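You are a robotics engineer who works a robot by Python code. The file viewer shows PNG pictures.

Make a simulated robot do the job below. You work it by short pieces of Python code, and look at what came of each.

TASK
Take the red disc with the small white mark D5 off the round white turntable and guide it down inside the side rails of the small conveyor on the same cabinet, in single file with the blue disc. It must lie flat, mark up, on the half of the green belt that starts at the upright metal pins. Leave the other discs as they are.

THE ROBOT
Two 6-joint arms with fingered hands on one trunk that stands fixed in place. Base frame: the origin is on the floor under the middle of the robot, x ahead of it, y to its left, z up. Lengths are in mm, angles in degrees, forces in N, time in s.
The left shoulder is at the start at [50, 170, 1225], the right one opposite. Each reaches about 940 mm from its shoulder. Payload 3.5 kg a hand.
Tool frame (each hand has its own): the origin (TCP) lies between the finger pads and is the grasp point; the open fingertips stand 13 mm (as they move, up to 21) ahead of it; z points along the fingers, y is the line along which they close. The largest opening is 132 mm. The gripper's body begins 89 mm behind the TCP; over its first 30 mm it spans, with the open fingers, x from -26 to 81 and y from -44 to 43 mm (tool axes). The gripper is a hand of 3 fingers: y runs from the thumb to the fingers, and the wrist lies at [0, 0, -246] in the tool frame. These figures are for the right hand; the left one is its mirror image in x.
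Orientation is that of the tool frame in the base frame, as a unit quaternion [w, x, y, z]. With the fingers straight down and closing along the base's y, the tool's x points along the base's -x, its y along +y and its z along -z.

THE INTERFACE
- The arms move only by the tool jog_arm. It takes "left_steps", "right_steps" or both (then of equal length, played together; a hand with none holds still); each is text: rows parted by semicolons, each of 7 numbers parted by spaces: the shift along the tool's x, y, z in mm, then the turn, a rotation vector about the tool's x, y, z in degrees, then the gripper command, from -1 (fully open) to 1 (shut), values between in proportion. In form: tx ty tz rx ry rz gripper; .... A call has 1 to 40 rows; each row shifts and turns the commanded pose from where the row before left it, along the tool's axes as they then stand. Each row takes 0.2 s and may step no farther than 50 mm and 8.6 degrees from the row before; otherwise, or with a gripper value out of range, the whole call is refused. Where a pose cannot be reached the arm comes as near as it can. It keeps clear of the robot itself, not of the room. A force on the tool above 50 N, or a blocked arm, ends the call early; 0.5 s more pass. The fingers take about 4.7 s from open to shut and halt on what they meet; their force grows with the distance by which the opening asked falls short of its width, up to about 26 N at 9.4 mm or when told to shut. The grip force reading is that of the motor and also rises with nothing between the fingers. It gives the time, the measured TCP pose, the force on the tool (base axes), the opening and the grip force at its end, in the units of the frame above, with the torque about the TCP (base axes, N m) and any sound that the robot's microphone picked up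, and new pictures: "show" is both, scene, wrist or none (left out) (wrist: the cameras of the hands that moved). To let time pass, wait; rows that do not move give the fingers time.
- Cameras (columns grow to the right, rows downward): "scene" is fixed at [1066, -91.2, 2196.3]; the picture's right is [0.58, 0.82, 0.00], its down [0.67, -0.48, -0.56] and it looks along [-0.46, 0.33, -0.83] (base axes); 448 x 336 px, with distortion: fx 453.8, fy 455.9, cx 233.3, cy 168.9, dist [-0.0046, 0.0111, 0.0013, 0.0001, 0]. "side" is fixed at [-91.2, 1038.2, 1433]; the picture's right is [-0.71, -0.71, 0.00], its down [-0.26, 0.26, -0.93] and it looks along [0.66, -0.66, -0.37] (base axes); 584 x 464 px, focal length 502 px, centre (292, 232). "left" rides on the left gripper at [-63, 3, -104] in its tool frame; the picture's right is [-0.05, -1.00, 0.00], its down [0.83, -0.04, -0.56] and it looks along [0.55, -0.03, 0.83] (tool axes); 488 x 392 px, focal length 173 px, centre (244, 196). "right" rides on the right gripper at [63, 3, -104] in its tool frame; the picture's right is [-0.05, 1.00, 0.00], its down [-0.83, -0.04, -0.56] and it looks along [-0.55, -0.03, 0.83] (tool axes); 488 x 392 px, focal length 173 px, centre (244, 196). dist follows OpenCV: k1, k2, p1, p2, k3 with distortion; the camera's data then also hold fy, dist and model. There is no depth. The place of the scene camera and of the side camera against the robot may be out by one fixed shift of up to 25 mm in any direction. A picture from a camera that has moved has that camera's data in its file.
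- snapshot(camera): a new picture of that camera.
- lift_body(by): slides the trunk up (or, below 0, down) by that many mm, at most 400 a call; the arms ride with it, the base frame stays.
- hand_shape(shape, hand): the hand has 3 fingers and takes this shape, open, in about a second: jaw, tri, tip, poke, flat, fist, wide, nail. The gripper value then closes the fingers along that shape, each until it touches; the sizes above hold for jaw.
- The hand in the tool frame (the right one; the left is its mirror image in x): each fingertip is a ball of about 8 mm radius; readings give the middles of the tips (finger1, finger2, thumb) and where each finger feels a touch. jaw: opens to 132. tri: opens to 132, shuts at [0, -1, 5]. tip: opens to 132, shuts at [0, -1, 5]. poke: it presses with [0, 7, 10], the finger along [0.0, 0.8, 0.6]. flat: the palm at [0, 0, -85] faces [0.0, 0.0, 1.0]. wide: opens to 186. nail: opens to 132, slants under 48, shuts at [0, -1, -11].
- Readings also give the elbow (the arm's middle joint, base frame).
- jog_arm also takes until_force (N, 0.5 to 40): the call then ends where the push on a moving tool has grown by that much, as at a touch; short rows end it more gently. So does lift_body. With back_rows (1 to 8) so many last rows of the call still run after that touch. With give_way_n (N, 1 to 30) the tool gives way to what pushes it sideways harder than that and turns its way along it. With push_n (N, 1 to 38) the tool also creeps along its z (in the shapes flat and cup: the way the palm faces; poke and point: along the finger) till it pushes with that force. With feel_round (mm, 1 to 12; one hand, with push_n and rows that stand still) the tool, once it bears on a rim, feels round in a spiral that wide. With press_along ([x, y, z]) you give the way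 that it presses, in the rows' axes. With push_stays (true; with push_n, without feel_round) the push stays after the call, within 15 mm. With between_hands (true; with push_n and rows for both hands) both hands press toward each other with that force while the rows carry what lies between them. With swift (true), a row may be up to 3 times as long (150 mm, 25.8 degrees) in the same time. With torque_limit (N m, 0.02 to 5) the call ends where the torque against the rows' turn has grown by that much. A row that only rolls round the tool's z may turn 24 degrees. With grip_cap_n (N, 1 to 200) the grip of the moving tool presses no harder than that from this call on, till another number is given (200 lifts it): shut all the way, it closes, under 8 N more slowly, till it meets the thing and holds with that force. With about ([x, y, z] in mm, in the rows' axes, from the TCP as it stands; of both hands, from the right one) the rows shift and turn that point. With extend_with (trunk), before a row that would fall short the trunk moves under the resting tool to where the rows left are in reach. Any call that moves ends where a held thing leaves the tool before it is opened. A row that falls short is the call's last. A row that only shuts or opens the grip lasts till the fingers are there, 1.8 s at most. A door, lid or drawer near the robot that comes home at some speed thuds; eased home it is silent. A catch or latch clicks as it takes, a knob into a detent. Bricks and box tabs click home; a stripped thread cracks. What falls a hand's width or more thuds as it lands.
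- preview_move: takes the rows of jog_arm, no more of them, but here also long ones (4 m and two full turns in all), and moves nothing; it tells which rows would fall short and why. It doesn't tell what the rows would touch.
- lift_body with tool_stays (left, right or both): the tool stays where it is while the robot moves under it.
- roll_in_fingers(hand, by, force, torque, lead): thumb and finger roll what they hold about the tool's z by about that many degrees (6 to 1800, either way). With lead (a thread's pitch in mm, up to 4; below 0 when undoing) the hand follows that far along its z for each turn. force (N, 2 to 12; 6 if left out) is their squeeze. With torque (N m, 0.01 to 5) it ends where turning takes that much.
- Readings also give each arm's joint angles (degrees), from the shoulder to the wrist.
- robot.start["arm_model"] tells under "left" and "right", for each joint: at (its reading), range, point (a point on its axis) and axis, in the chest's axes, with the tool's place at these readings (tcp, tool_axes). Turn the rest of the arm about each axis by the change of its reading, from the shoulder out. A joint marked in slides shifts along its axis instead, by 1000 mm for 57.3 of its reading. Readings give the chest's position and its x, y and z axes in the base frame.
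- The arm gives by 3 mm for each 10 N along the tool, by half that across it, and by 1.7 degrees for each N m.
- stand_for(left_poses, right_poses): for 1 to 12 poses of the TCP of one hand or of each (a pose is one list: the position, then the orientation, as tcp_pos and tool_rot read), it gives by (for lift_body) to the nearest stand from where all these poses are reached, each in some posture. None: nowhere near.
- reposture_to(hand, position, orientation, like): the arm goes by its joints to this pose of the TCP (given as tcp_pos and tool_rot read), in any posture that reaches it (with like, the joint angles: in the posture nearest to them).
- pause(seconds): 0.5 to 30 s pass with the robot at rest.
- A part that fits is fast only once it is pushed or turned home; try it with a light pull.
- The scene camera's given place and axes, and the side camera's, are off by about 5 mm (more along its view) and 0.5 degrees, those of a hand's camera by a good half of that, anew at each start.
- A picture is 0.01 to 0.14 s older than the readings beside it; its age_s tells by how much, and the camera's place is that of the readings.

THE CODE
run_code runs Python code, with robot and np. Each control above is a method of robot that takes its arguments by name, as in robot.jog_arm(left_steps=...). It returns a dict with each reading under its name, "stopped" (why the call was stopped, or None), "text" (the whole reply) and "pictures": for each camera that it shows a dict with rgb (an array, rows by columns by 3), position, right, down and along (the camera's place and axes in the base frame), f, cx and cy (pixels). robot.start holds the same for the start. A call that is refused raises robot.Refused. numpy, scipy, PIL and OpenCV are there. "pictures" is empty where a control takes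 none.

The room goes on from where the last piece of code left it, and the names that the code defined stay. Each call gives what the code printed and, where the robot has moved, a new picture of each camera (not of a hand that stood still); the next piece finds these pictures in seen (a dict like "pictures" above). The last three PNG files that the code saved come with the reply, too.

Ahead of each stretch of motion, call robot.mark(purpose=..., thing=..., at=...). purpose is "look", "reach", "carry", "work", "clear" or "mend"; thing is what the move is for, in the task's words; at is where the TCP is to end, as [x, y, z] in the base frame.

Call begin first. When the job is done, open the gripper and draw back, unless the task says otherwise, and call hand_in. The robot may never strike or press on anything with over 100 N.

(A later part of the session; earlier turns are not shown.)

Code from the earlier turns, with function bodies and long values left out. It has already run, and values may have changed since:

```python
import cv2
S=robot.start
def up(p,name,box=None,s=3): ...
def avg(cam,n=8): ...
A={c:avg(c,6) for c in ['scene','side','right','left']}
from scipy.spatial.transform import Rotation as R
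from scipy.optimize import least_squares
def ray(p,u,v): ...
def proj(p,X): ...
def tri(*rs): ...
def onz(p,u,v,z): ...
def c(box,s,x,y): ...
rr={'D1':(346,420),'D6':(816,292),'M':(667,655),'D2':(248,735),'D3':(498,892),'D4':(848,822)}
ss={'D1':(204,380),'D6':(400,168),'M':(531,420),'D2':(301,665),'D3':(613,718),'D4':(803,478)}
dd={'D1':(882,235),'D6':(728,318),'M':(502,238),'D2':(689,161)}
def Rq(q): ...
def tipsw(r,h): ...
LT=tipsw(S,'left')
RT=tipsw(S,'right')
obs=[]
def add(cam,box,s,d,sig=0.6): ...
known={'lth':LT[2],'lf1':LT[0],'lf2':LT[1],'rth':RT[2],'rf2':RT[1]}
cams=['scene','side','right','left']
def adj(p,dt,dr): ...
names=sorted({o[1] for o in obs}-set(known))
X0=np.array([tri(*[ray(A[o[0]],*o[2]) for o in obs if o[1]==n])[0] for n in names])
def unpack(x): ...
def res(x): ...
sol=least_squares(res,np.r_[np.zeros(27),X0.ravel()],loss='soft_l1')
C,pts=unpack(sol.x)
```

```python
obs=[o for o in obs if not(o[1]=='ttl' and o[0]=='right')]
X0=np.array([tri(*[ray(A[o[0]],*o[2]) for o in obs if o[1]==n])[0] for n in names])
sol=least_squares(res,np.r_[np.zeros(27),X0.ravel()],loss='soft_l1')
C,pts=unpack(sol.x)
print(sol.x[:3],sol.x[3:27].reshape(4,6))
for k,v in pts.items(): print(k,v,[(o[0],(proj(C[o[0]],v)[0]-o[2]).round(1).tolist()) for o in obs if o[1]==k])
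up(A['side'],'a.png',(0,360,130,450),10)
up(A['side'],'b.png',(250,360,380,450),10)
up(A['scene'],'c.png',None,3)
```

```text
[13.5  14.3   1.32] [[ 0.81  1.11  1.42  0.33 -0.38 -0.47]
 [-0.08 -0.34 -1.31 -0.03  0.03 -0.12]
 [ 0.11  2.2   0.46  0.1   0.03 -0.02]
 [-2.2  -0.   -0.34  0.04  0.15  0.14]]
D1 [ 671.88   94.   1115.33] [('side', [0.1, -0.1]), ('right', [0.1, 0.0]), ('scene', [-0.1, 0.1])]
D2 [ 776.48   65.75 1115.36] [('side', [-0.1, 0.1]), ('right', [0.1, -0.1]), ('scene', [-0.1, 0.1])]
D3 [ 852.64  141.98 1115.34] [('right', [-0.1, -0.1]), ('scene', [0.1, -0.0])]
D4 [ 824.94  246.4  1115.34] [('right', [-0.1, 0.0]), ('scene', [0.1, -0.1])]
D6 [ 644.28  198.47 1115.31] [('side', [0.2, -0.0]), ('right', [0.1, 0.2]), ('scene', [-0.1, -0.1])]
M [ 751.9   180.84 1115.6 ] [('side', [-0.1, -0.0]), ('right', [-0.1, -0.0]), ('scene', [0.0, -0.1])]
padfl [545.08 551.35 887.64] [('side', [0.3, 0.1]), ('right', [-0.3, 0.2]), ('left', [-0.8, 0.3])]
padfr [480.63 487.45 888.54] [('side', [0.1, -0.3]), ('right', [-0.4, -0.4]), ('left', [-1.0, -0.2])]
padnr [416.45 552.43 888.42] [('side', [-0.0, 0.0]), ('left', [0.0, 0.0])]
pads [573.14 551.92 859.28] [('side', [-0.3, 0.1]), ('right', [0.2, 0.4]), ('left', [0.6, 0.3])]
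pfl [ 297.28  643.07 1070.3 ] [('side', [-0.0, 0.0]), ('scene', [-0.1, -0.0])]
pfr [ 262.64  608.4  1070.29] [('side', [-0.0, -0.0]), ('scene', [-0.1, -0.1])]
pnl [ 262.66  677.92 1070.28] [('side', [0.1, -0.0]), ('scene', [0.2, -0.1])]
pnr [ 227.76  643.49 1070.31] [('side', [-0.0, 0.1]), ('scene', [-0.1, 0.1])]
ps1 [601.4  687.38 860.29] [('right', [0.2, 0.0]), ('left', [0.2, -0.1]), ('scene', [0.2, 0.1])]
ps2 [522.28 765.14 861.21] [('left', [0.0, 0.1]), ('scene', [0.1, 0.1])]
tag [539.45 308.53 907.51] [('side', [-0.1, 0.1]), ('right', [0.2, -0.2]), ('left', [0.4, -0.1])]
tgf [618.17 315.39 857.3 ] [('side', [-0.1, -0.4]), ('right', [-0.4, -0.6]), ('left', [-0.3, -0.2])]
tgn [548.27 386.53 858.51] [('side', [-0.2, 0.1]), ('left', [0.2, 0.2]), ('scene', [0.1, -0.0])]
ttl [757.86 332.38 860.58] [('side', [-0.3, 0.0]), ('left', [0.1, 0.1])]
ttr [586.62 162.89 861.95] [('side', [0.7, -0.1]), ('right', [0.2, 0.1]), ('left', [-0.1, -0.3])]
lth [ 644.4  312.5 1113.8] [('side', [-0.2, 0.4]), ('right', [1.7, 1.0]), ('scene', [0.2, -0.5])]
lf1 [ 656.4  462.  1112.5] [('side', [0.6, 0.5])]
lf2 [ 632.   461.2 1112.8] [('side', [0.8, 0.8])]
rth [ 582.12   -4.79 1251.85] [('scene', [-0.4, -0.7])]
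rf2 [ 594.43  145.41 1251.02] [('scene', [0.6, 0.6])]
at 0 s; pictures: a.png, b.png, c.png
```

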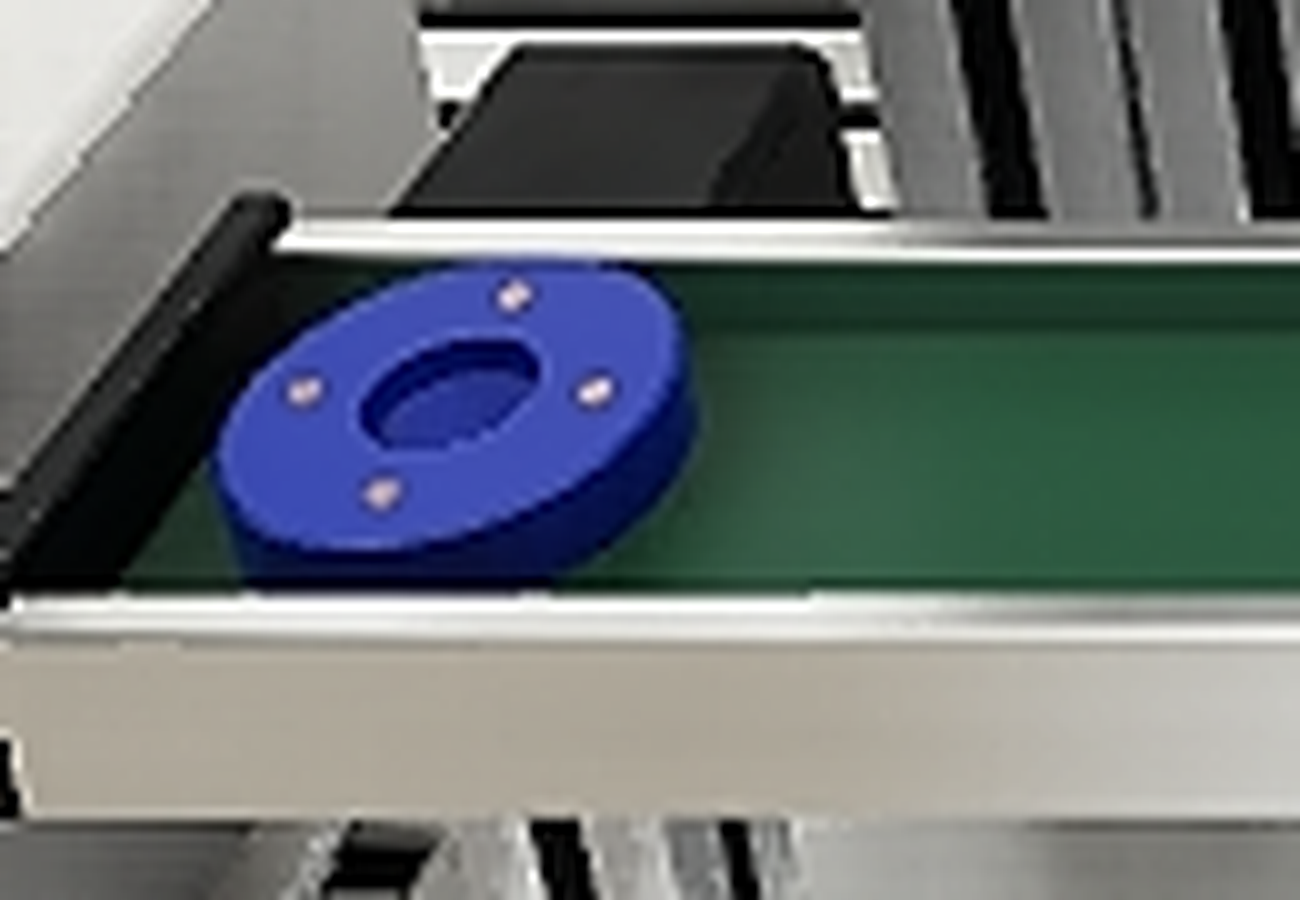

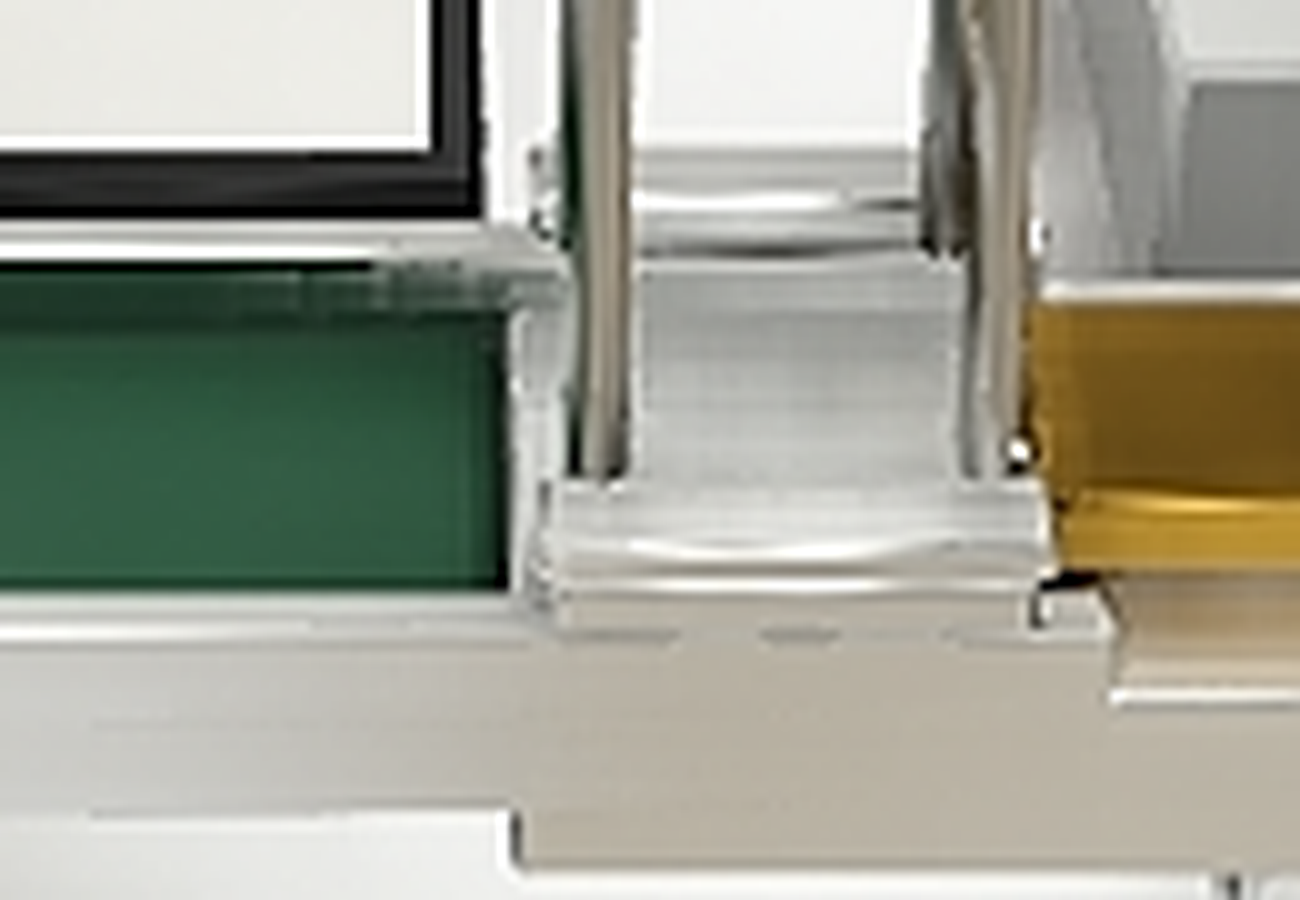

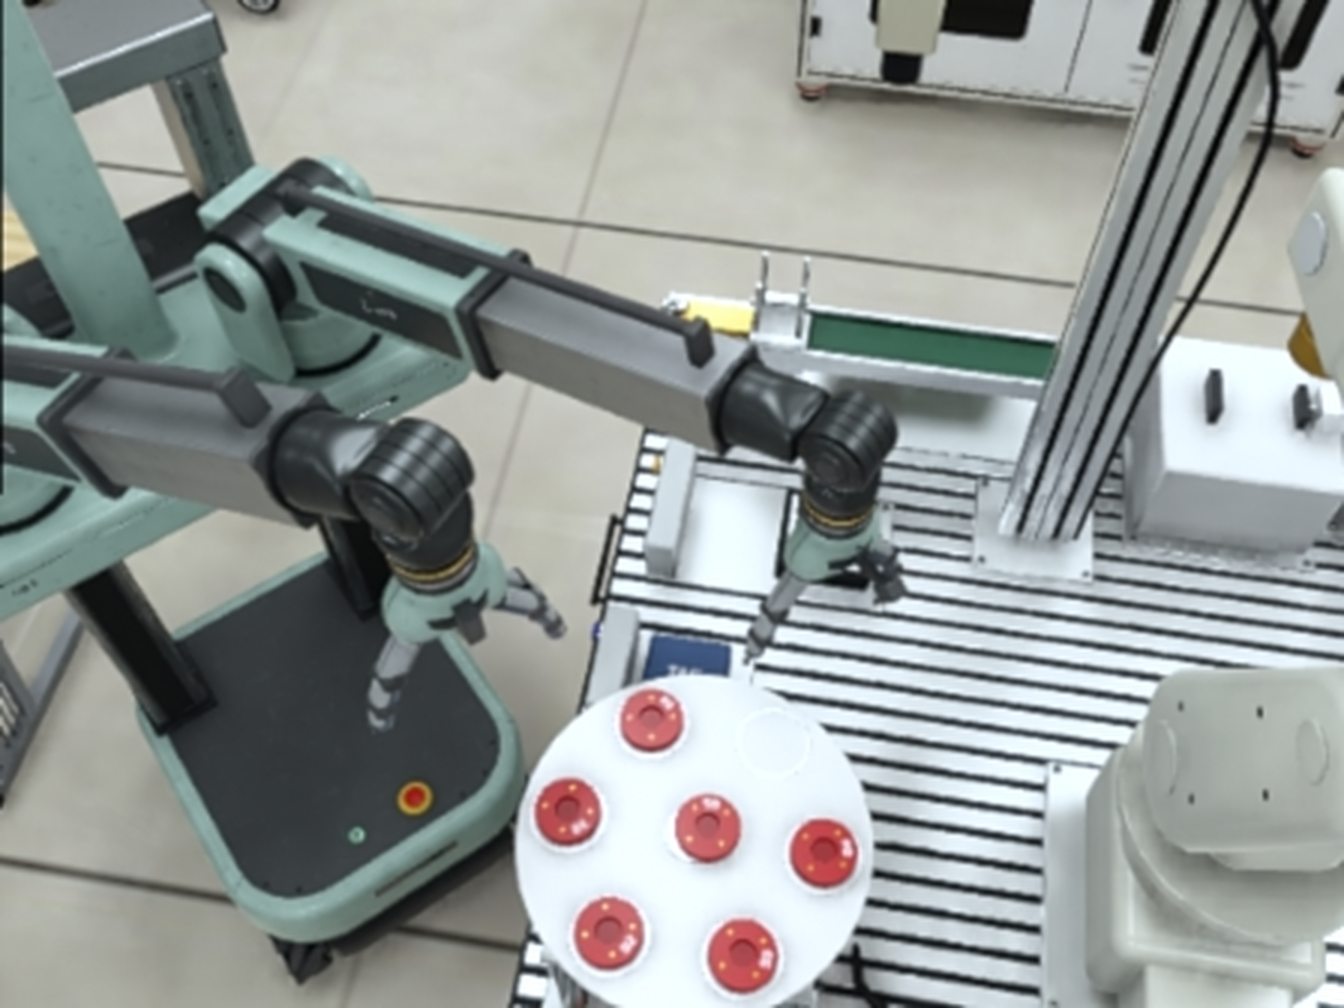

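```python
O=np.mean([pts[k] for k in['pnr','pnl','pfr','pfl']],0);O[2]=0
U=np.array([1,1,0])/2**.5;V=np.array([-1,1,0])/2**.5
def st(X): return np.array([(X-O)@U,(X-O)@V,X[2]]).round(1)
for z in [980,985,990,995,1000,1005]:
    print(z,'side',[st(onz(C['side'],280,y,z))[1] for y in(381.8,386.2,392.8,419.3,424)],[st(onz(C['side'],100,y,z))[1] for y in(381.8,386.2,392.8,419.5,424.2)],
      'scene',[st(onz(C['scene'],*c((200,70),7,*q),z))[:2] for q in[(495,236),(485,324),(1060,309),(1035,394)]])
    print('   belt start',st(onz(C['side'],301,405,z)),'end',st(onz(C['side'],12.5,418,z)),'blue',st(onz(C['side'],45.1,399.4,z)),[st(onz(C['side'],*c((0,360),10,*q),z))[:2] for q in [(514,296),(305,391),(381,493),(595,390),(560,257),(340,553)]])
# red disc
z=1115.5
print([onz(C['right'],*c((278,200),20,*q),z) for q in[(572,326),(344,476),(516,620),(741,467)]])
print([onz(C['scene'],*c((215,258),22,*q),z) for q in[(365,245),(597,280),(561,511),(323,476)]])
print([onz(C['right'],*c((210,130),7,*q),z) for q in[(230,410),(463,410),(345,515),(345,322)]])
for q in[(634,325),(824,325)]: print(onz(C['side'],*c((240,140),8,*q),z))
print(proj(C['side'],pts['D6']+V*25),proj(C['side'],pts['D6']+V*25-[0,0,10]),c((240,140),8,728,348),c((240,140),8,728,388))
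```

```text
980 side [np.float64(-39.9), np.float64(-30.6), np.float64(-17.1), np.float64(32.6), np.float64(40.7)] [np.float64(-40.3), np.float64(-31.1), np.float64(-17.5), np.float64(32.6), np.float64(40.7)] scene [array([36.8, 30.5]), array([ 38.5, -29. ]), array([324.7,  29.5]), array([313.2, -28.5])]
   belt start [ 35.1   6.8 980. ] end [398.9  29.7 980. ] blue [373.5  -4.6 980. ] [array([373.8, -24.1]), array([393.1,  -5.2]), array([374. ,  14.2]), array([354.8,  -5.3]), array([371. , -32.2]), array([374.1,  25. ])]
985 side [np.float64(-33.7), np.float64(-24.4), np.float64(-11.1), np.float64(38.0), np.float64(46.1)] [np.float64(-34.0), np.float64(-24.8), np.float64(-11.4), np.float64(38.1), np.float64(46.0)] scene [array([36.9, 26. ]), array([ 38.7, -33.3]), array([323.7,  25. ]), array([312.2, -32.8])]
   belt start [ 35.2  12.4 985. ] end [395.1  35.3 985. ] blue [369.9   1.3 985. ] [array([370.2, -17.9]), array([389.3,   0.8]), array([370.4,  19.8]), array([351.4,   0.6]), array([367.5, -26. ]), array([370.4,  30.6])]
990 side [np.float64(-27.3), np.float64(-18.2), np.float64(-5.0), np.float64(43.5), np.float64(51.5)] [np.float64(-27.7), np.float64(-18.6), np.float64(-5.4), np.float64(43.5), np.float64(51.5)] scene [array([37.1, 21.4]), array([ 38.8, -37.7]), array([322.6,  20.4]), array([311.2, -37.1])]
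   belt start [ 35.4  18.2 990. ] end [391.2  40.8 990. ] blue [366.3   7.2 990. ] [array([366.6, -11.9]), array([385.4,   6.7]), array([366.8,  25.5]), array([348. ,   6.6]), array([363.9, -19.8]), array([366.9,  36.1])]
995 side [np.float64(-21.0), np.float64(-12.0), np.float64(1.0), np.float64(49.0), np.float64(56.9)] [np.float64(-21.5), np.float64(-12.5), np.float64(0.6), np.float64(49.0), np.float64(56.9)] scene [array([37.2, 16.8]), array([ 38.9, -42. ]), array([321.6,  15.8]), array([310.3, -41.5])]
   belt start [ 35.5  24.  995. ] end [387.3  46.3 995. ] blue [362.7  13.1 995. ] [array([363. ,  -5.8]), array([381.6,  12.5]), array([363.2,  31.2]), array([344.6,  12.4]), array([360.3, -13.5]), array([363.3,  41.7])]
1000 side [np.float64(-14.8), np.float64(-5.9), np.float64(7.0), np.float64(54.6), np.float64(62.3)] [np.float64(-15.2), np.float64(-6.2), np.float64(6.7), np.float64(54.5), np.float64(62.3)] scene [array([37.4, 12.2]), array([ 39. , -46.4]), array([320.5,  11.2]), array([309.2, -45.8])]
   belt start [  35.6   29.8 1000. ] end [ 383.5   51.8 1000. ] blue [ 359.1   19.1 1000. ] [array([359.3,   0.4]), array([377.8,  18.4]), array([359.6,  36.9]), array([341.2,  18.4]), array([356.7,  -7.3]), array([359.7,  47.3])]
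1005 side [np.float64(-8.4), np.float64(0.3), np.float64(13.1), np.float64(60.0), np.float64(67.7)] [np.float64(-8.9), np.float64(-0.1), np.float64(12.8), np.float64(60.0), np.float64(67.6)] scene [array([37.5,  7.6]), array([ 39.2, -50.7]), array([319.5,   6.7]), array([308.2, -50.2])]
   belt start [  35.8   35.5 1005. ] end [ 379.6   57.4 1005. ] blue [ 355.5   24.9 1005. ] [array([355.8,   6.5]), array([374. ,  24.4]), array([356. ,  42.6]), array([337.8,  24.2]), array([353.2,  -1.1]), array([356.1,  52.9])]
[array([ 733.9,  180.8, 1115.5]), array([ 751.6,  161.9, 1115.5]), array([ 771.9,  181.1, 1115.5]), array([ 752.5,  199.6, 1115.5])]
[array([ 733.6,  181. , 1115.5]), array([ 752.4,  200. , 1115.5]), array([ 771.8,  180.6, 1115.5]), array([ 752.9,  161.3, 1115.5])]
[array([ 667.4,   66.4, 1115.5]), array([ 670.4,  121.4, 1115.5]), array([ 699.8,   93.5, 1115.5]), array([ 645.6,   93.6, 1115.5])]
[ 658.1  223.9 1115.5]
[ 619.8  185.6 1115.5]
[[332.02 182.81]] [[331.88 187.08]] (331.0, 183.5) (331.0, 188.5)
at 0 s; pictures: none, as the robot has not moved
```

```python
for z in [1300,1400,1450,1500,1550,1600,1650,1700]: print(z,onz(C['scene'],300,26,z),proj(C['side'],onz(C['scene'],300,26,z)))
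print('post base',onz(C['scene'],334,179,865),onz(C['scene'],358,181,865),onz(C['scene'],343,160,865))
print('white robot plate',onz(C['scene'],349,254,865),onz(C['side'],179,257,865),onz(C['side'],157,306,865))
def Q(Rr):
    q=Rr.as_quat();return [q[3],q[0],q[1],q[2]]
R0=R.from_quat([0,1,0,0])
def ori(yaw,lean): return R.from_euler('z',yaw,degrees=True)*R.from_euler('y',-lean,degrees=True)*R0
print(ori(0,5).as_matrix())
def rows(p0,R_0,wps):
    out=[];p=np.array(p0,float);Rc=R_0
    for (p1,R1,g) in wps:
        d=Rc.inv().apply(np.array(p1)-p);rv=(Rc.inv()*R1).as_rotvec(degrees=True)
        out.append(' '.join('%.3f'%v for v in[*d,*rv,g]));p=np.array(p1,float);Rc=R1
    return '; '.join(out)
for lean in [0,3,4,5,6,8]:
  for z in [1120,1170]:
    r=robot.preview_move(left_steps=rows(S['left_tcp_pos'],R0,[([644,387,1170],R0,-1),([752.6,181,z],ori(0,lean),0)]))
    print(lean,z,r['text'])
    print('  ',robot.stand_for(left_poses=[[752.6,181,z,*Q(ori(0,lean))]])['text'])
```

```text
1300 [ 284.8  759.3 1300. ] [[239.09 180.61]]
1400 [ 373.3  666.4 1400. ] [[249.36  62.47]]
1450 [ 417.6  620.  1450. ] [[253.39  15.43]]
1500 [ 461.8  573.5 1500. ] [[257.02 -25.62]]
1550 [ 506.   527.1 1550. ] [[260.16 -61.77]]
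1600 [ 550.3  480.6 1600. ] [[262.95 -93.83]]
1650 [ 594.5  434.2 1650. ] [[ 265.44 -122.48]]
1700 [ 638.8  387.8 1700. ] [[ 267.63 -148.22]]
post base [594.4 725.1 865. ] [649.3 788.  865. ] [553.3 807.5 865. ]
white robot plate [828.9 571.  865. ] [1008.4  392.9  865. ] [821.1 573.4 865. ]
[[-1.    0.    0.09]
 [ 0.    1.    0.  ]
 [-0.09  0.   -1.  ]]
0 1120 left hand would fall short: row 2 (row 2: joint 3 at its end (1 is at the shoulder); short by 50.0 mm and 0.0 degrees; no clear posture reaches the last pose from here; it does with the tool turned by [0.0, -30.0, 0.0] degrees about the base axes; with extend_with the robot looks for a place from which the rows are in reach)
left fingertips at the last pose, as now bent (base frame): [[764.0, 255.0, 1117.0], [740.0, 255.0, 1117.0], [752.0, 106.0, 1118.0]]
   by: None
0 1170 left hand would fall short: row 2 (row 2: joint 3 at its end (1 is at the shoulder); short by 82.0 mm and 0.0 degrees; no clear posture reaches the last pose from here; it does with the tool turned by [0.0, -30.0, 0.0] degrees about the base axes; with extend_with the robot looks for a place from which the rows are in reach)
left fingertips at the last pose, as now bent (base frame): [[764.0, 255.0, 1167.0], [740.0, 255.0, 1167.0], [752.0, 106.0, 1168.0]]
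   by: None
3 1120 left hand would fall short: row 2 (row 2: joint 3 at its end (1 is at the shoulder); short by 13.0 mm and 0.0 degrees; no clear posture reaches the last pose from here; it does with the tool turned by [0.0, -30.0, 0.0] degrees about the base axes; with extend_with the robot looks for a place from which the rows are in reach)
left fingertips at the last pose, as now bent (base frame): [[765.0, 255.0, 1117.0], [741.0, 255.0, 1116.0], [753.0, 106.0, 1118.0]]
   by: None
3 1170 left hand would fall short: row 2 (row 2: joint 3 at its end (1 is at the shoulder); short by 48.0 mm and 0.0 degrees; no clear posture reaches the last pose from here; it does with the tool turned by [0.0, -30.0, 0.0] degrees about the base axes; with extend_with the robot looks for a place from which the rows are in reach)
left fingertips at the last pose, as now bent (base frame): [[765.0, 255.0, 1167.0], [741.0, 255.0, 1166.0], [753.0, 106.0, 1168.0]]
   by: None
4 1120 left hand would fall short: row 2 (row 2: the arm would meet the other arm; short by 6.0 mm and 0.0 degrees; no clear posture reaches the last pose from here; it does with the tool turned by [0.0, -30.0, 0.0] degrees about the base axes; with extend_with the robot looks for a place from which the rows are in reach)
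left fingertips at the last pose, as now bent (base frame): [[765.0, 255.0, 1117.0], [741.0, 255.0, 1116.0], [753.0, 106.0, 1118.0]]
   by: None
4 1170 left hand would fall short: row 2 (row 2: joint 3 at its end (1 is at the shoulder); short by 37.0 mm and 0.0 degrees; no clear posture reaches the last pose from here; it does with the tool turned by [0.0, -30.0, 0.0] degrees about the base axes; with extend_with the robot looks for a place from which the rows are in reach)
left fingertips at the last pose, as now bent (base frame): [[765.0, 255.0, 1167.0], [741.0, 255.0, 1166.0], [753.0, 106.0, 1168.0]]
   by: None
5 1120 left hand would fall short: row 2 (row 2: the arm would meet the other arm; short by 6.0 mm and 0.0 degrees; no clear posture reaches the last pose from here; it does with the tool turned by [0.0, -30.0, 0.0] degrees about the base axes; with extend_with the robot looks for a place from which the rows are in reach)
left fingertips at the last pose, as now bent (base frame): [[765.0, 255.0, 1118.0], [741.0, 255.0, 1116.0], [753.0, 106.0, 1118.0]]
   by: None
5 1170 left hand would fall short: row 2 (row 2: joint 3 at its end (1 is at the shoulder); short by 24.0 mm and 0.0 degrees; no clear posture reaches the last pose from here; it does with the tool turned by [0.0, -15.0, 0.0] degrees about the base axes; with extend_with the robot looks for a place from which the rows are in reach)
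left fingertips at the last pose, as now bent (base frame): [[765.0, 255.0, 1168.0], [741.0, 255.0, 1166.0], [753.0, 106.0, 1168.0]]
   by: None
6 1120 left hand would fall short: row 2 (row 2: the arm would meet the other arm; short by 6.0 mm and 0.0 degrees; no clear posture reaches the last pose from here; it does with the tool turned by [0.0, -30.0, 0.0] degrees about the base axes; with extend_with the robot looks for a place from which the rows are in reach)
left fingertips at the last pose, as now bent (base frame): [[765.0, 255.0, 1118.0], [741.0, 255.0, 1115.0], [753.0, 106.0, 1118.0]]
   by: None
6 1170 left hand would fall short: row 2 (row 2: joint 3 at its end (1 is at the shoulder); short by 11.0 mm and 0.0 degrees; no clear posture reaches the last pose from here; it does with the tool turned by [0.0, -15.0, 0.0] degrees about the base axes; with extend_with the robot looks for a place from which the rows are in reach)
left fingertips at the last pose, as now bent (base frame): [[765.0, 255.0, 1168.0], [741.0, 255.0, 1165.0], [753.0, 106.0, 1168.0]]
   by: None
8 1120 left hand would fall short: row 2 (row 2: the arm would meet the other arm; short by 6.0 mm and 0.0 degrees; the last pose is in reach with the trunk moved by -50.0 mm; with extend_with the robot looks for a place from which the rows are in reach)
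left fingertips at the last pose, as now bent (base frame): [[765.0, 255.0, 1118.0], [741.0, 255.0, 1115.0], [753.0, 106.0, 1118.0]]
   by: None
8 1170 every row is in reach
left fingertips at the last pose, as now bent (base frame): [[765.0, 255.0, 1168.0], [741.0, 255.0, 1165.0], [753.0, 106.0, 1168.0]]
   by: None
at 0 s; pictures: scene, side
```

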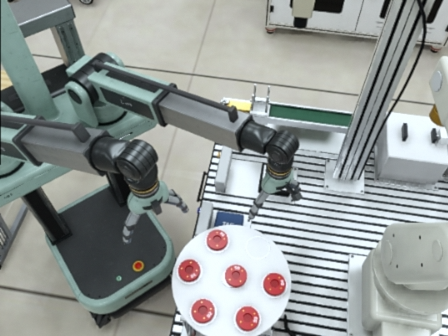

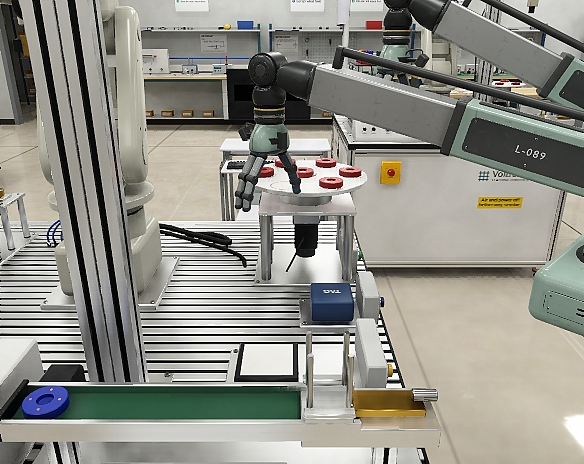

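```python
from math import comb
from scipy.spatial.transform import Slerp
def bez(Ps,t):
    n=len(Ps)-1;return sum(comb(n,i)*t**i*(1-t)**(n-i)*np.array(p,float) for i,p in enumerate(Ps))
def path(Ps,Ra,Rb,n,g):
    ts=np.linspace(0,1,400);X=np.array([bez(Ps,t) for t in ts]);L=np.r_[0,np.cumsum(np.linalg.norm(np.diff(X,axis=0),axis=1))]
    sl=Slerp([0,1],R.concatenate([Ra,Rb]));out=[]
    for i in range(1,n+1):
        u=i/n;e=.25*u+.75*(3*u*u-2*u**3)
        out.append((bez(Ps,np.interp(e*L[-1],L,ts)),sl(min(e,1)),g))
    return out
LEAN=5.5
pL=np.array(S['left_tcp_pos']);RL=Rq(S['left_tool_rot']);pR=np.array(S['right_tcp_pos']);RR=Rq(S['right_tool_rot'])
G0=-0.15
wl=path([pL,[648,384,1178],[715,250,1185],[747,181,1152]],RL,ori(0,LEAN),13,G0)
wr=path([pR,[608,-5,1250]],RR,ori(10,0),9,-1);wr+=[wr[-1]]*4
for w in wl:
    th=w[0]+w[1].apply([0,-75,13]);print(w[0],'thumb',th,round(np.linalg.norm(th[:2]-[748,170])))
ls=rows(pL,RL,wl);rs=rows(pR,RR,wr)
print(robot.preview_move(left_steps=rows(pL,RL,wl+[([752.6,181,1135],ori(0,LEAN),G0),([752.6,181,1118],ori(0,LEAN),G0)]),right_steps=rows(pR,RR,wr+wr[-2:]))['text'])
```

```text
[ 645.11  386.04 1125.66] thumb [ 645.15  311.04 1112.66] 175
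[ 648.38  380.35 1137.8 ] thumb [ 648.49  305.35 1124.8 ] 168
[ 654.91  368.09 1150.  ] thumb [ 655.11  293.09 1137.01] 154
[ 664.07  350.34 1159.67] thumb [ 664.38  275.34 1146.68] 134
[ 674.89  329.01 1166.33] thumb [ 675.32  254.01 1153.34] 111
[ 686.59  305.65 1170.2 ] thumb [ 687.15  230.65 1157.21] 86
[ 698.54  281.56 1171.56] thumb [ 699.23  206.56 1158.58] 61
[ 710.18  257.87 1170.75] thumb [ 711.    182.87 1157.77] 39
[ 720.99  235.66 1168.12] thumb [ 721.93  160.66 1155.15] 28
[ 730.49  215.95 1164.15] thumb [ 731.53  140.95 1151.19] 33
[ 738.22  199.72 1159.49] thumb [ 739.36  124.72 1146.54] 46
[ 743.82  187.83 1155.05] thumb [ 745.02  112.83 1142.11] 57
[ 747.  181. 1152.] thumb [ 748.25  106.   1139.06] 64
every row is in reach
left fingertips at the last pose, as now bent (base frame): [[765.0, 255.0, 1116.0], [741.0, 255.0, 1113.0], [753.0, 106.0, 1116.0]]
right fingertips at the last pose, as now bent (base frame): [[583.0, 65.0, 1246.0], [607.0, 69.0, 1246.0], [621.0, -80.0, 1247.0]]
at 0 s; pictures: scene, side
```

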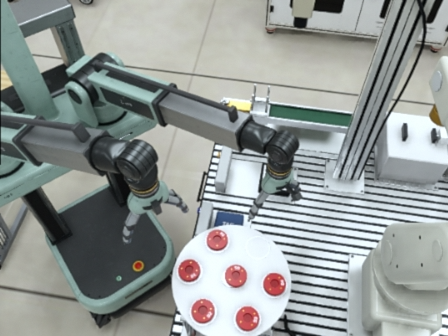

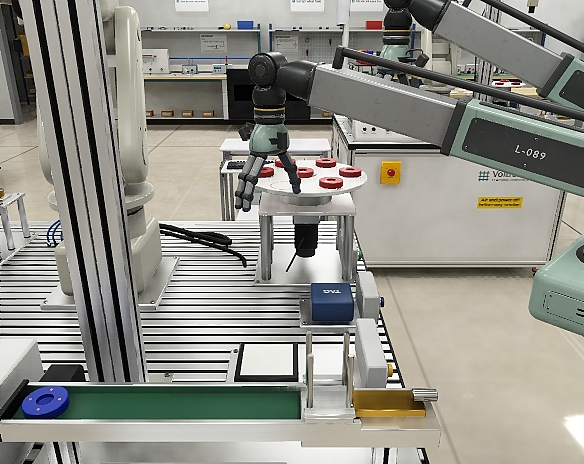

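```python
robot.mark(purpose='reach',thing='red disc D5',at=[752.6,181,1122])
r1=robot.jog_arm(left_steps=ls,right_steps=rs,show='none')
print(r1['text'])
cmd=wl[-1]
B={c_:avg(c_,4) for c_ in cams}
up(B['left'],'a.png',(150,60,340,220),7)
print(tipsw(r1,'left'))
```

```text
t: 3.9
left_tcp_pos: [746.1, 178.5, 1153.0]
left_tool_rot: [0.047, -0.001, 0.999, -0.003]
left_force: [0.5, -0.3, 0.2]
left_wrist_torque: [0.0, 0.01, 0.04]
left_grip_width: 77.2
left_gripper_force: 0.0
left_shape: jaw
left_fingertips: [[-12.1, 46.4, 5.3], [11.4, 45.8, 5.4], [0.6, -47.9, 5.4]]
left_joint angles: [0.8, 104.6, 0.0, 15.8, 0.3, -99.2, 89.3]
left_elbow: [629.1, 177.5, 1376.3]
right_tcp_pos: [608.0, -5.9, 1251.9]
right_tool_rot: [0.001, -0.088, 0.996, 0.001]
right_force: [-1.4, 0.3, 0.2]
right_wrist_torque: [0.02, -0.02, 0.0]
right_grip_width: 132.0
right_gripper_force: 0.1
right_shape: jaw
right_fingertips: [[12.3, 74.6, 4.8], [-12.2, 74.8, 4.7], [0.1, -75.4, 3.5]]
right_joint angles: [-16.3, 115.2, 0.0, 12.7, 0.2, -115.1, -83.7]
right_elbow: [519.1, -32.4, 1455.7]
left joints allow a turn about the tool's z of: [260.0, -80.0]
right joints allow a turn about the tool's z of: [250.0, -80.0]
trunk travel left (down, up): [-710.0, 0.0]
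chest position: [0.9, 0.5, 1225.7]
chest axes: [[1.0, 0.0, -0.0003], [0.0, 1.0, -0.0002], [0.0003, 0.0002, 1.0]]
[[ 758.56  224.9  1148.58]
 [ 735.18  224.24 1146.27]
 [ 746.09  130.57 1147.86]]
at 4 s; pictures: scene, right, left, side, a.png
```

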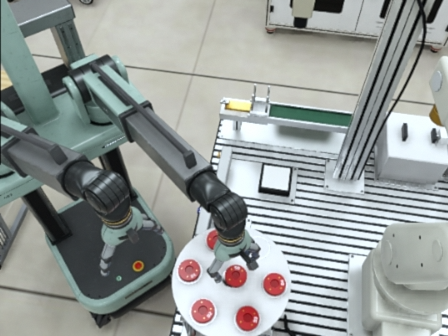

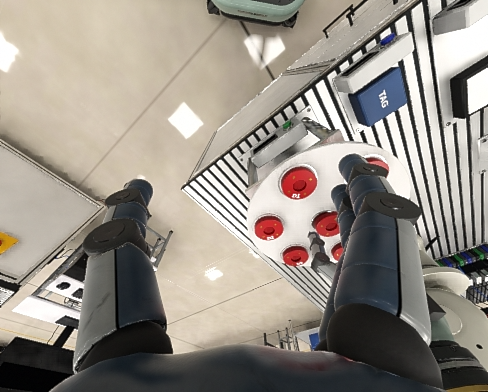

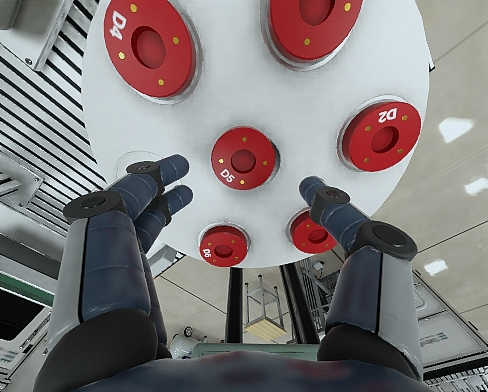

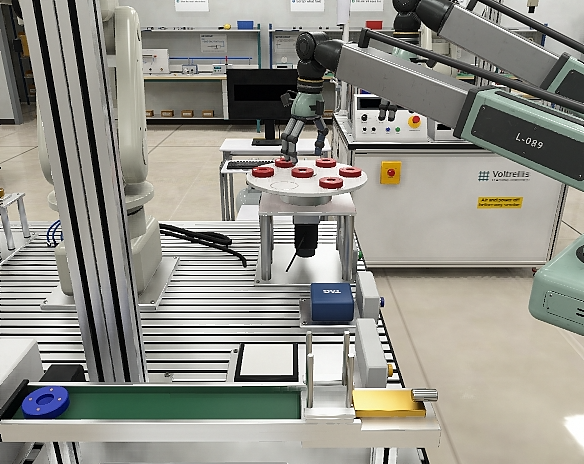

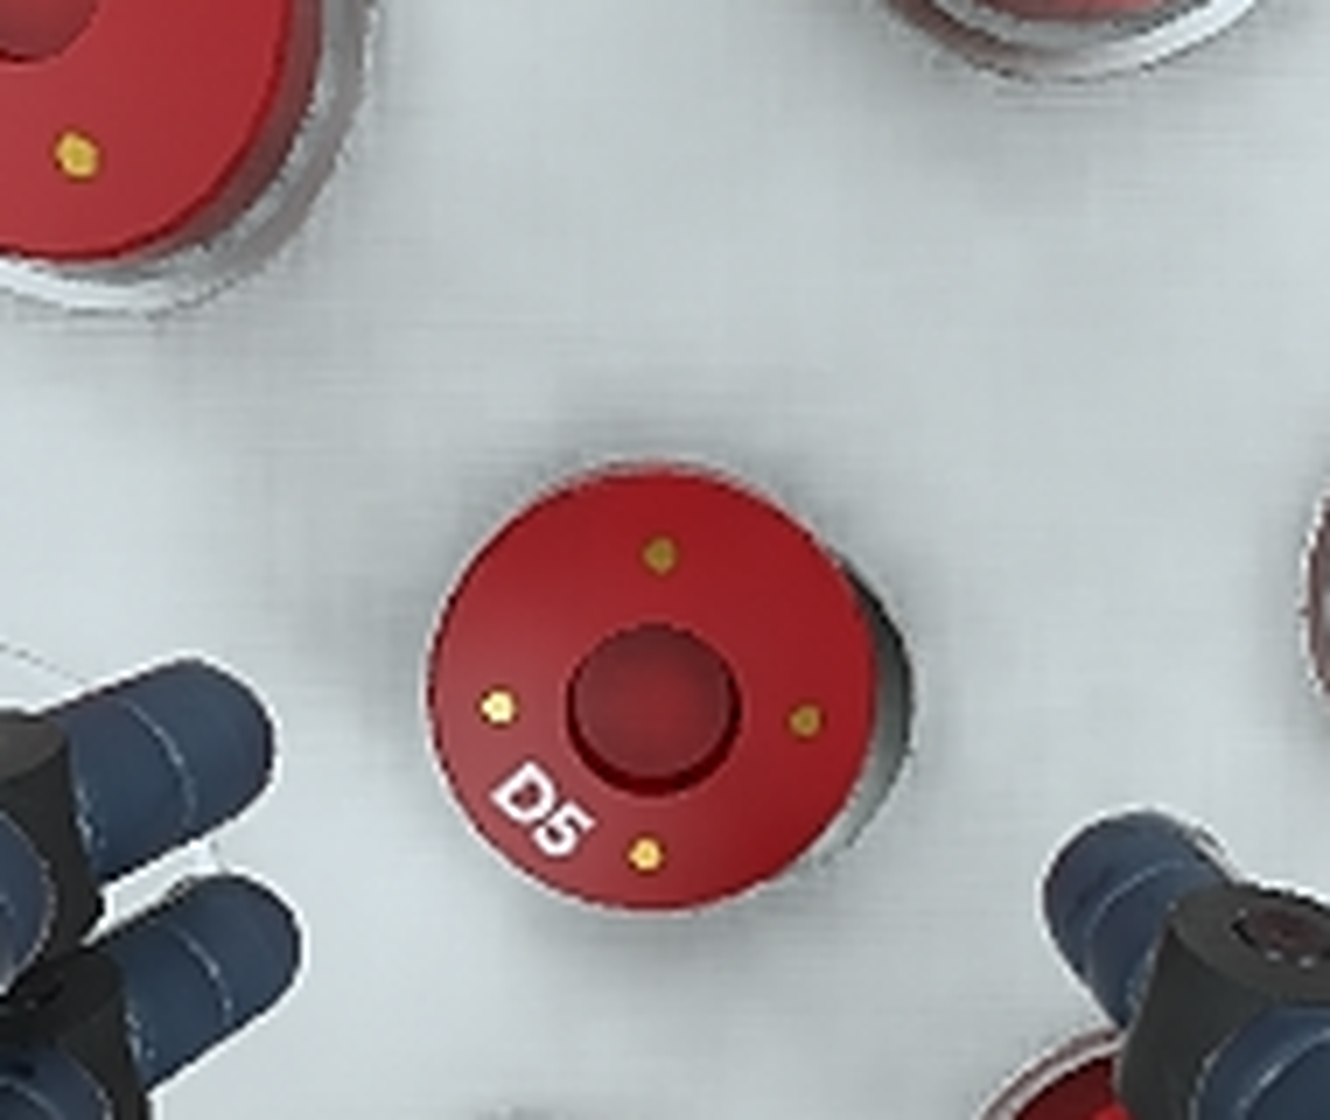

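```python
def dots(p,box=None):
    im=p['rgb'].astype(float);m=((im[...,0]>100)&(im[...,1]>0.6*im[...,0])&(im[...,2]<0.72*im[...,1])).astype(np.uint8)
    n,lab,stt,cen=cv2.connectedComponentsWithStats(m)
    return [(cen[i]+.5,stt[i,4]) for i in range(1,n) if stt[i,4]>=2 and(box is None or(box[0]<cen[i][0]<box[2] and box[1]<cen[i][1]<box[3]))]
q5=[c((150,60),7,*q) for q in[(660,554),(498,707),(646,854),(805,720)]]
for z in[1112,1115.5,1119]:
    X=np.array([onz(B['left'],*q,z) for q in q5]);print(z,X.mean(0),np.linalg.norm(X[0]-X[2]),np.linalg.norm(X[1]-X[3]))
for d,a in dots(B['left'],(90,0,430,270)): print(d,a,onz(B['left'],*d,1115.5))
print('tips proj',(proj(B['left'],tipsw(r1,'left'))-[150,60])*7)
print('edge',[onz(B['left'],*c((150,60),7,*q),1115.5) for q in[(428,690),(878,690),(655,470),(650,910)]])
# turntable rim height from its outline in left and scene pictures
im=B['left']['rgb']
rim=[(82,105),(83,80),(90,30),(100,172),(185,256),(270,265),(380,207),(410,163),(428,90),(427,30)]
def circ(X):
    Am=np.c_[2*X[:,:2],np.ones(len(X))];s=np.linalg.lstsq(Am,(X[:,:2]**2).sum(1),rcond=None)[0];return s[:2],(s[2]+s[:2]@s[:2])**.5
rs_=[c((160,215),7,*q) for q in[(82,470),(520,70),(918,480),(790,182),(240,158),(130,680),(865,690)]]
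for z in[1098,1101,1104,1107]:
    print(z,circ(np.array([onz(B['left'],*q,z) for q in rim])),circ(np.array([onz(C['scene'],*q,z) for q in rs_])), np.linalg.norm(onz(C['side'],*c((240,140),8,560,421),z)[:2]-[748.3,170.2]))
print(B['left']['position'],B['left']['along'])
up(B['side'],'a.png',(255,110,375,210),10)
```

```text
1112 [ 753.4   179.07 1112.  ] 39.50113922407808 39.60113634733225
1115.5 [ 754.48  179.17 1115.5 ] 38.601165785504364 38.60116578550445
1119 [ 755.58  179.25 1119.  ] 37.8005290968261 37.80119045744458
[347.64   7.08] 43 [ 855.5  120.1 1115.5]
[133.65   8.23] 41 [ 847.5  251.2 1115.5]
[175.84  40.47] 32 [ 833.7  227.4 1115.5]
[307.09  41.94] 27 [ 837.8  141.3 1115.5]
[122.68  55.74] 17 [ 823.7  264.2 1115.5]
[161.02  82.24] 27 [ 810.   241.  1115.5]
[404.69 118.12] 16 [ 796.5   53.6 1115.5]
[368.   128.79] 14 [ 787.2   79.6 1115.5]
[244.32 139.32] 11 [ 773.7  179.2 1115.5]
[400.07 150.79] 7 [ 771.3   44.8 1115.5]
[366.75 160.25] 4 [ 761.6   70.4 1115.5]
[221. 161.] 4 [ 754.3  198.7 1115.5]
[223.5 161. ] 2 [ 754.4  196.5 1115.5]
[265.05 163.14] 11 [ 754.4  159.8 1115.5]
[242.21 182.  ] 14 [ 735.2  179.1 1115.5]
[209.3 244.1] 5 [ 656.1  212.9 1115.5]
tips proj [[ 194.1   750.28]
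 [ 234.19  948.  ]
 [1103.76  903.41]]
edge [array([ 756. ,  207.2, 1115.5]), array([ 758.9,  151.2, 1115.5]), array([ 783.1,  180.4, 1115.5]), array([ 726.9,  178.1, 1115.5])]
1098 (array([750.93, 168.06]), np.float64(154.3779691977743)) (array([749.5 , 169.47]), np.float64(151.0714647561781)) 137.29679530127416
1101 (array([751.8 , 168.28]), np.float64(151.57180290328114)) (array([750.38, 168.8 ]), np.float64(150.69435676633668)) 146.83139991159922
1104 (array([752.69, 168.54]), np.float64(148.77885740422678)) (array([751.29, 168.15]), np.float64(150.2627851432415)) 156.43759139030487
1107 (array([753.61, 168.8 ]), np.float64(145.9759364744067)) (array([752.21, 167.46]), np.float64(149.85562060782925)) 165.97641398704812
[ 800.   182.2 1263.6] [-0.47 -0.03 -0.88]
at 4 s; pictures: a.png
```

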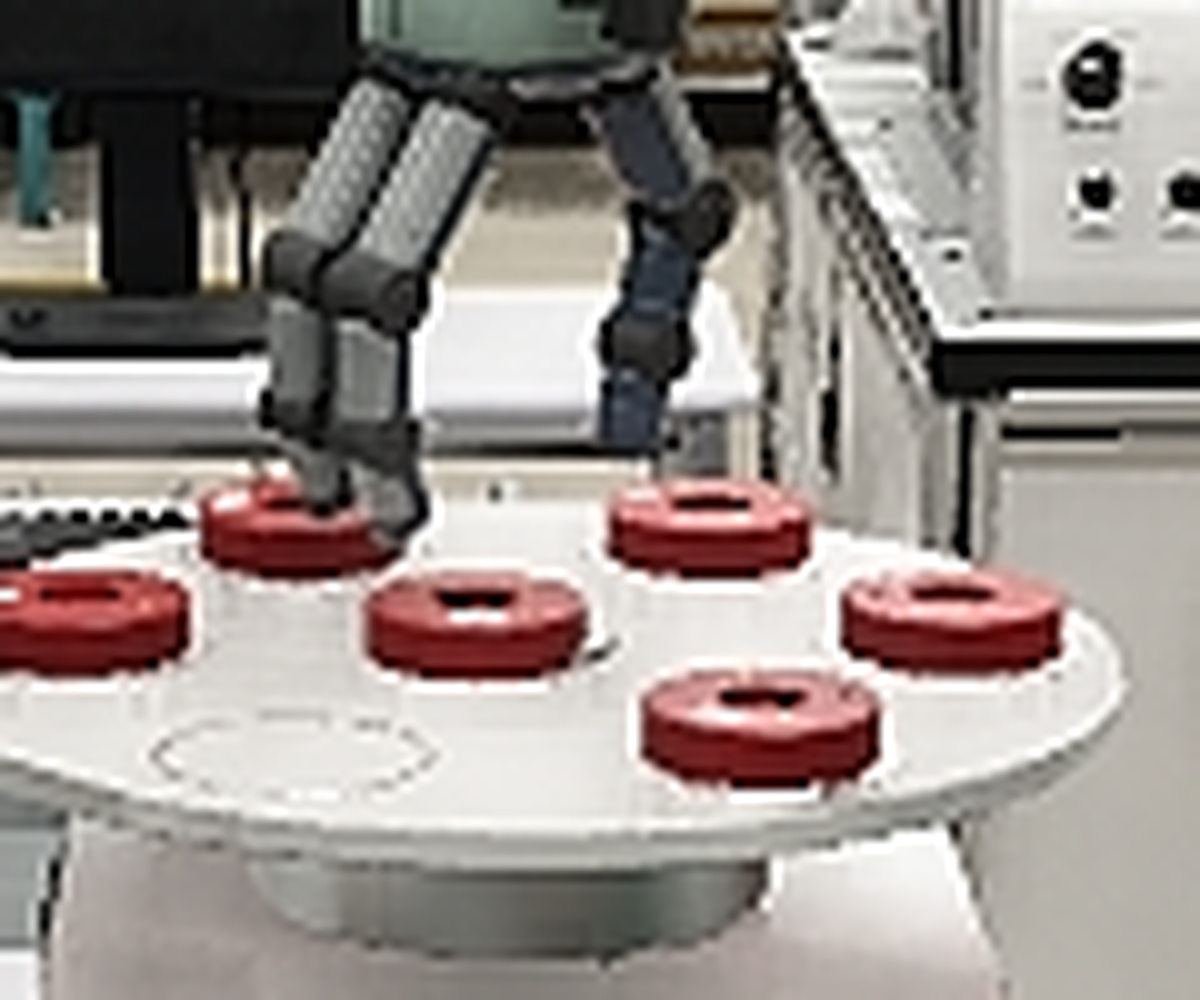

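```python
def cur(r): return np.array(r['left_tcp_pos']),Rq(r['left_tool_rot'])
p,Rc=cur(r1)
W=[([748.5,178.8,1146],Rc,G0),([751.5,179.2,1136],Rc,G0),([752.8,179.4,1127],Rc,G0),([752.8,179.4,1122],Rc,G0)]+[([752.8,179.4,z],Rc,G0) for z in(1120,1118.7,1117.7,1116.9)]
r2=robot.jog_arm(left_steps=rows(p,Rc,W),until_force=3,show='none')
print(r2['text']);print(tipsw(r2,'left'))
B2={c_:avg(c_,4) for c_ in cams}
up(B2['left'],'a.png',(150,100,340,260),7);up(B2['side'],'b.png',(265,130,345,200),14)
```

```text
t: 6.5
left_tcp_pos: [753.5, 183.4, 1119.2]
left_tool_rot: [0.047, -0.001, 0.999, -0.003]
left_force: [-0.3, 0.9, -0.1]
left_wrist_torque: [-0.03, -0.03, 0.04]
left_grip_width: 77.2
left_gripper_force: 0.1
left_shape: jaw
left_fingertips: [[-12.1, 46.4, 5.3], [11.4, 45.8, 5.4], [0.6, -47.9, 5.4]]
left_joint angles: [1.1, 101.6, 0.0, 15.7, 0.3, -96.1, 89.0]
left_elbow: [633.5, 180.2, 1345.5]
right_tcp_pos: [608.0, -5.9, 1251.9]
right_tool_rot: [0.001, -0.088, 0.996, 0.001]
right_force: [-0.2, -1.2, 0.0]
right_wrist_torque: [-0.03, -0.03, 0.02]
right_grip_width: 132.0
right_gripper_force: 0.1
right_shape: jaw
right_fingertips: [[12.3, 74.6, 4.8], [-12.2, 74.8, 4.7], [0.1, -75.4, 3.5]]
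right_joint angles: [-16.3, 115.2, 0.0, 12.7, 0.2, -115.1, -83.7]
right_elbow: [519.1, -32.4, 1455.7]
left joints allow a turn about the tool's z of: [260.0, -80.0]
trunk travel left (down, up): [-710.0, 0.0]
chest position: [1.0, 0.6, 1225.7]
chest axes: [[1.0, 0.0, -0.0004], [0.0, 1.0, -0.0002], [0.0004, 0.0002, 1.0]]
[[ 765.96  229.8  1114.78]
 [ 742.58  229.14 1112.47]
 [ 753.49  135.47 1114.06]]
at 7 s; pictures: scene, left, side, a.png, b.png
```

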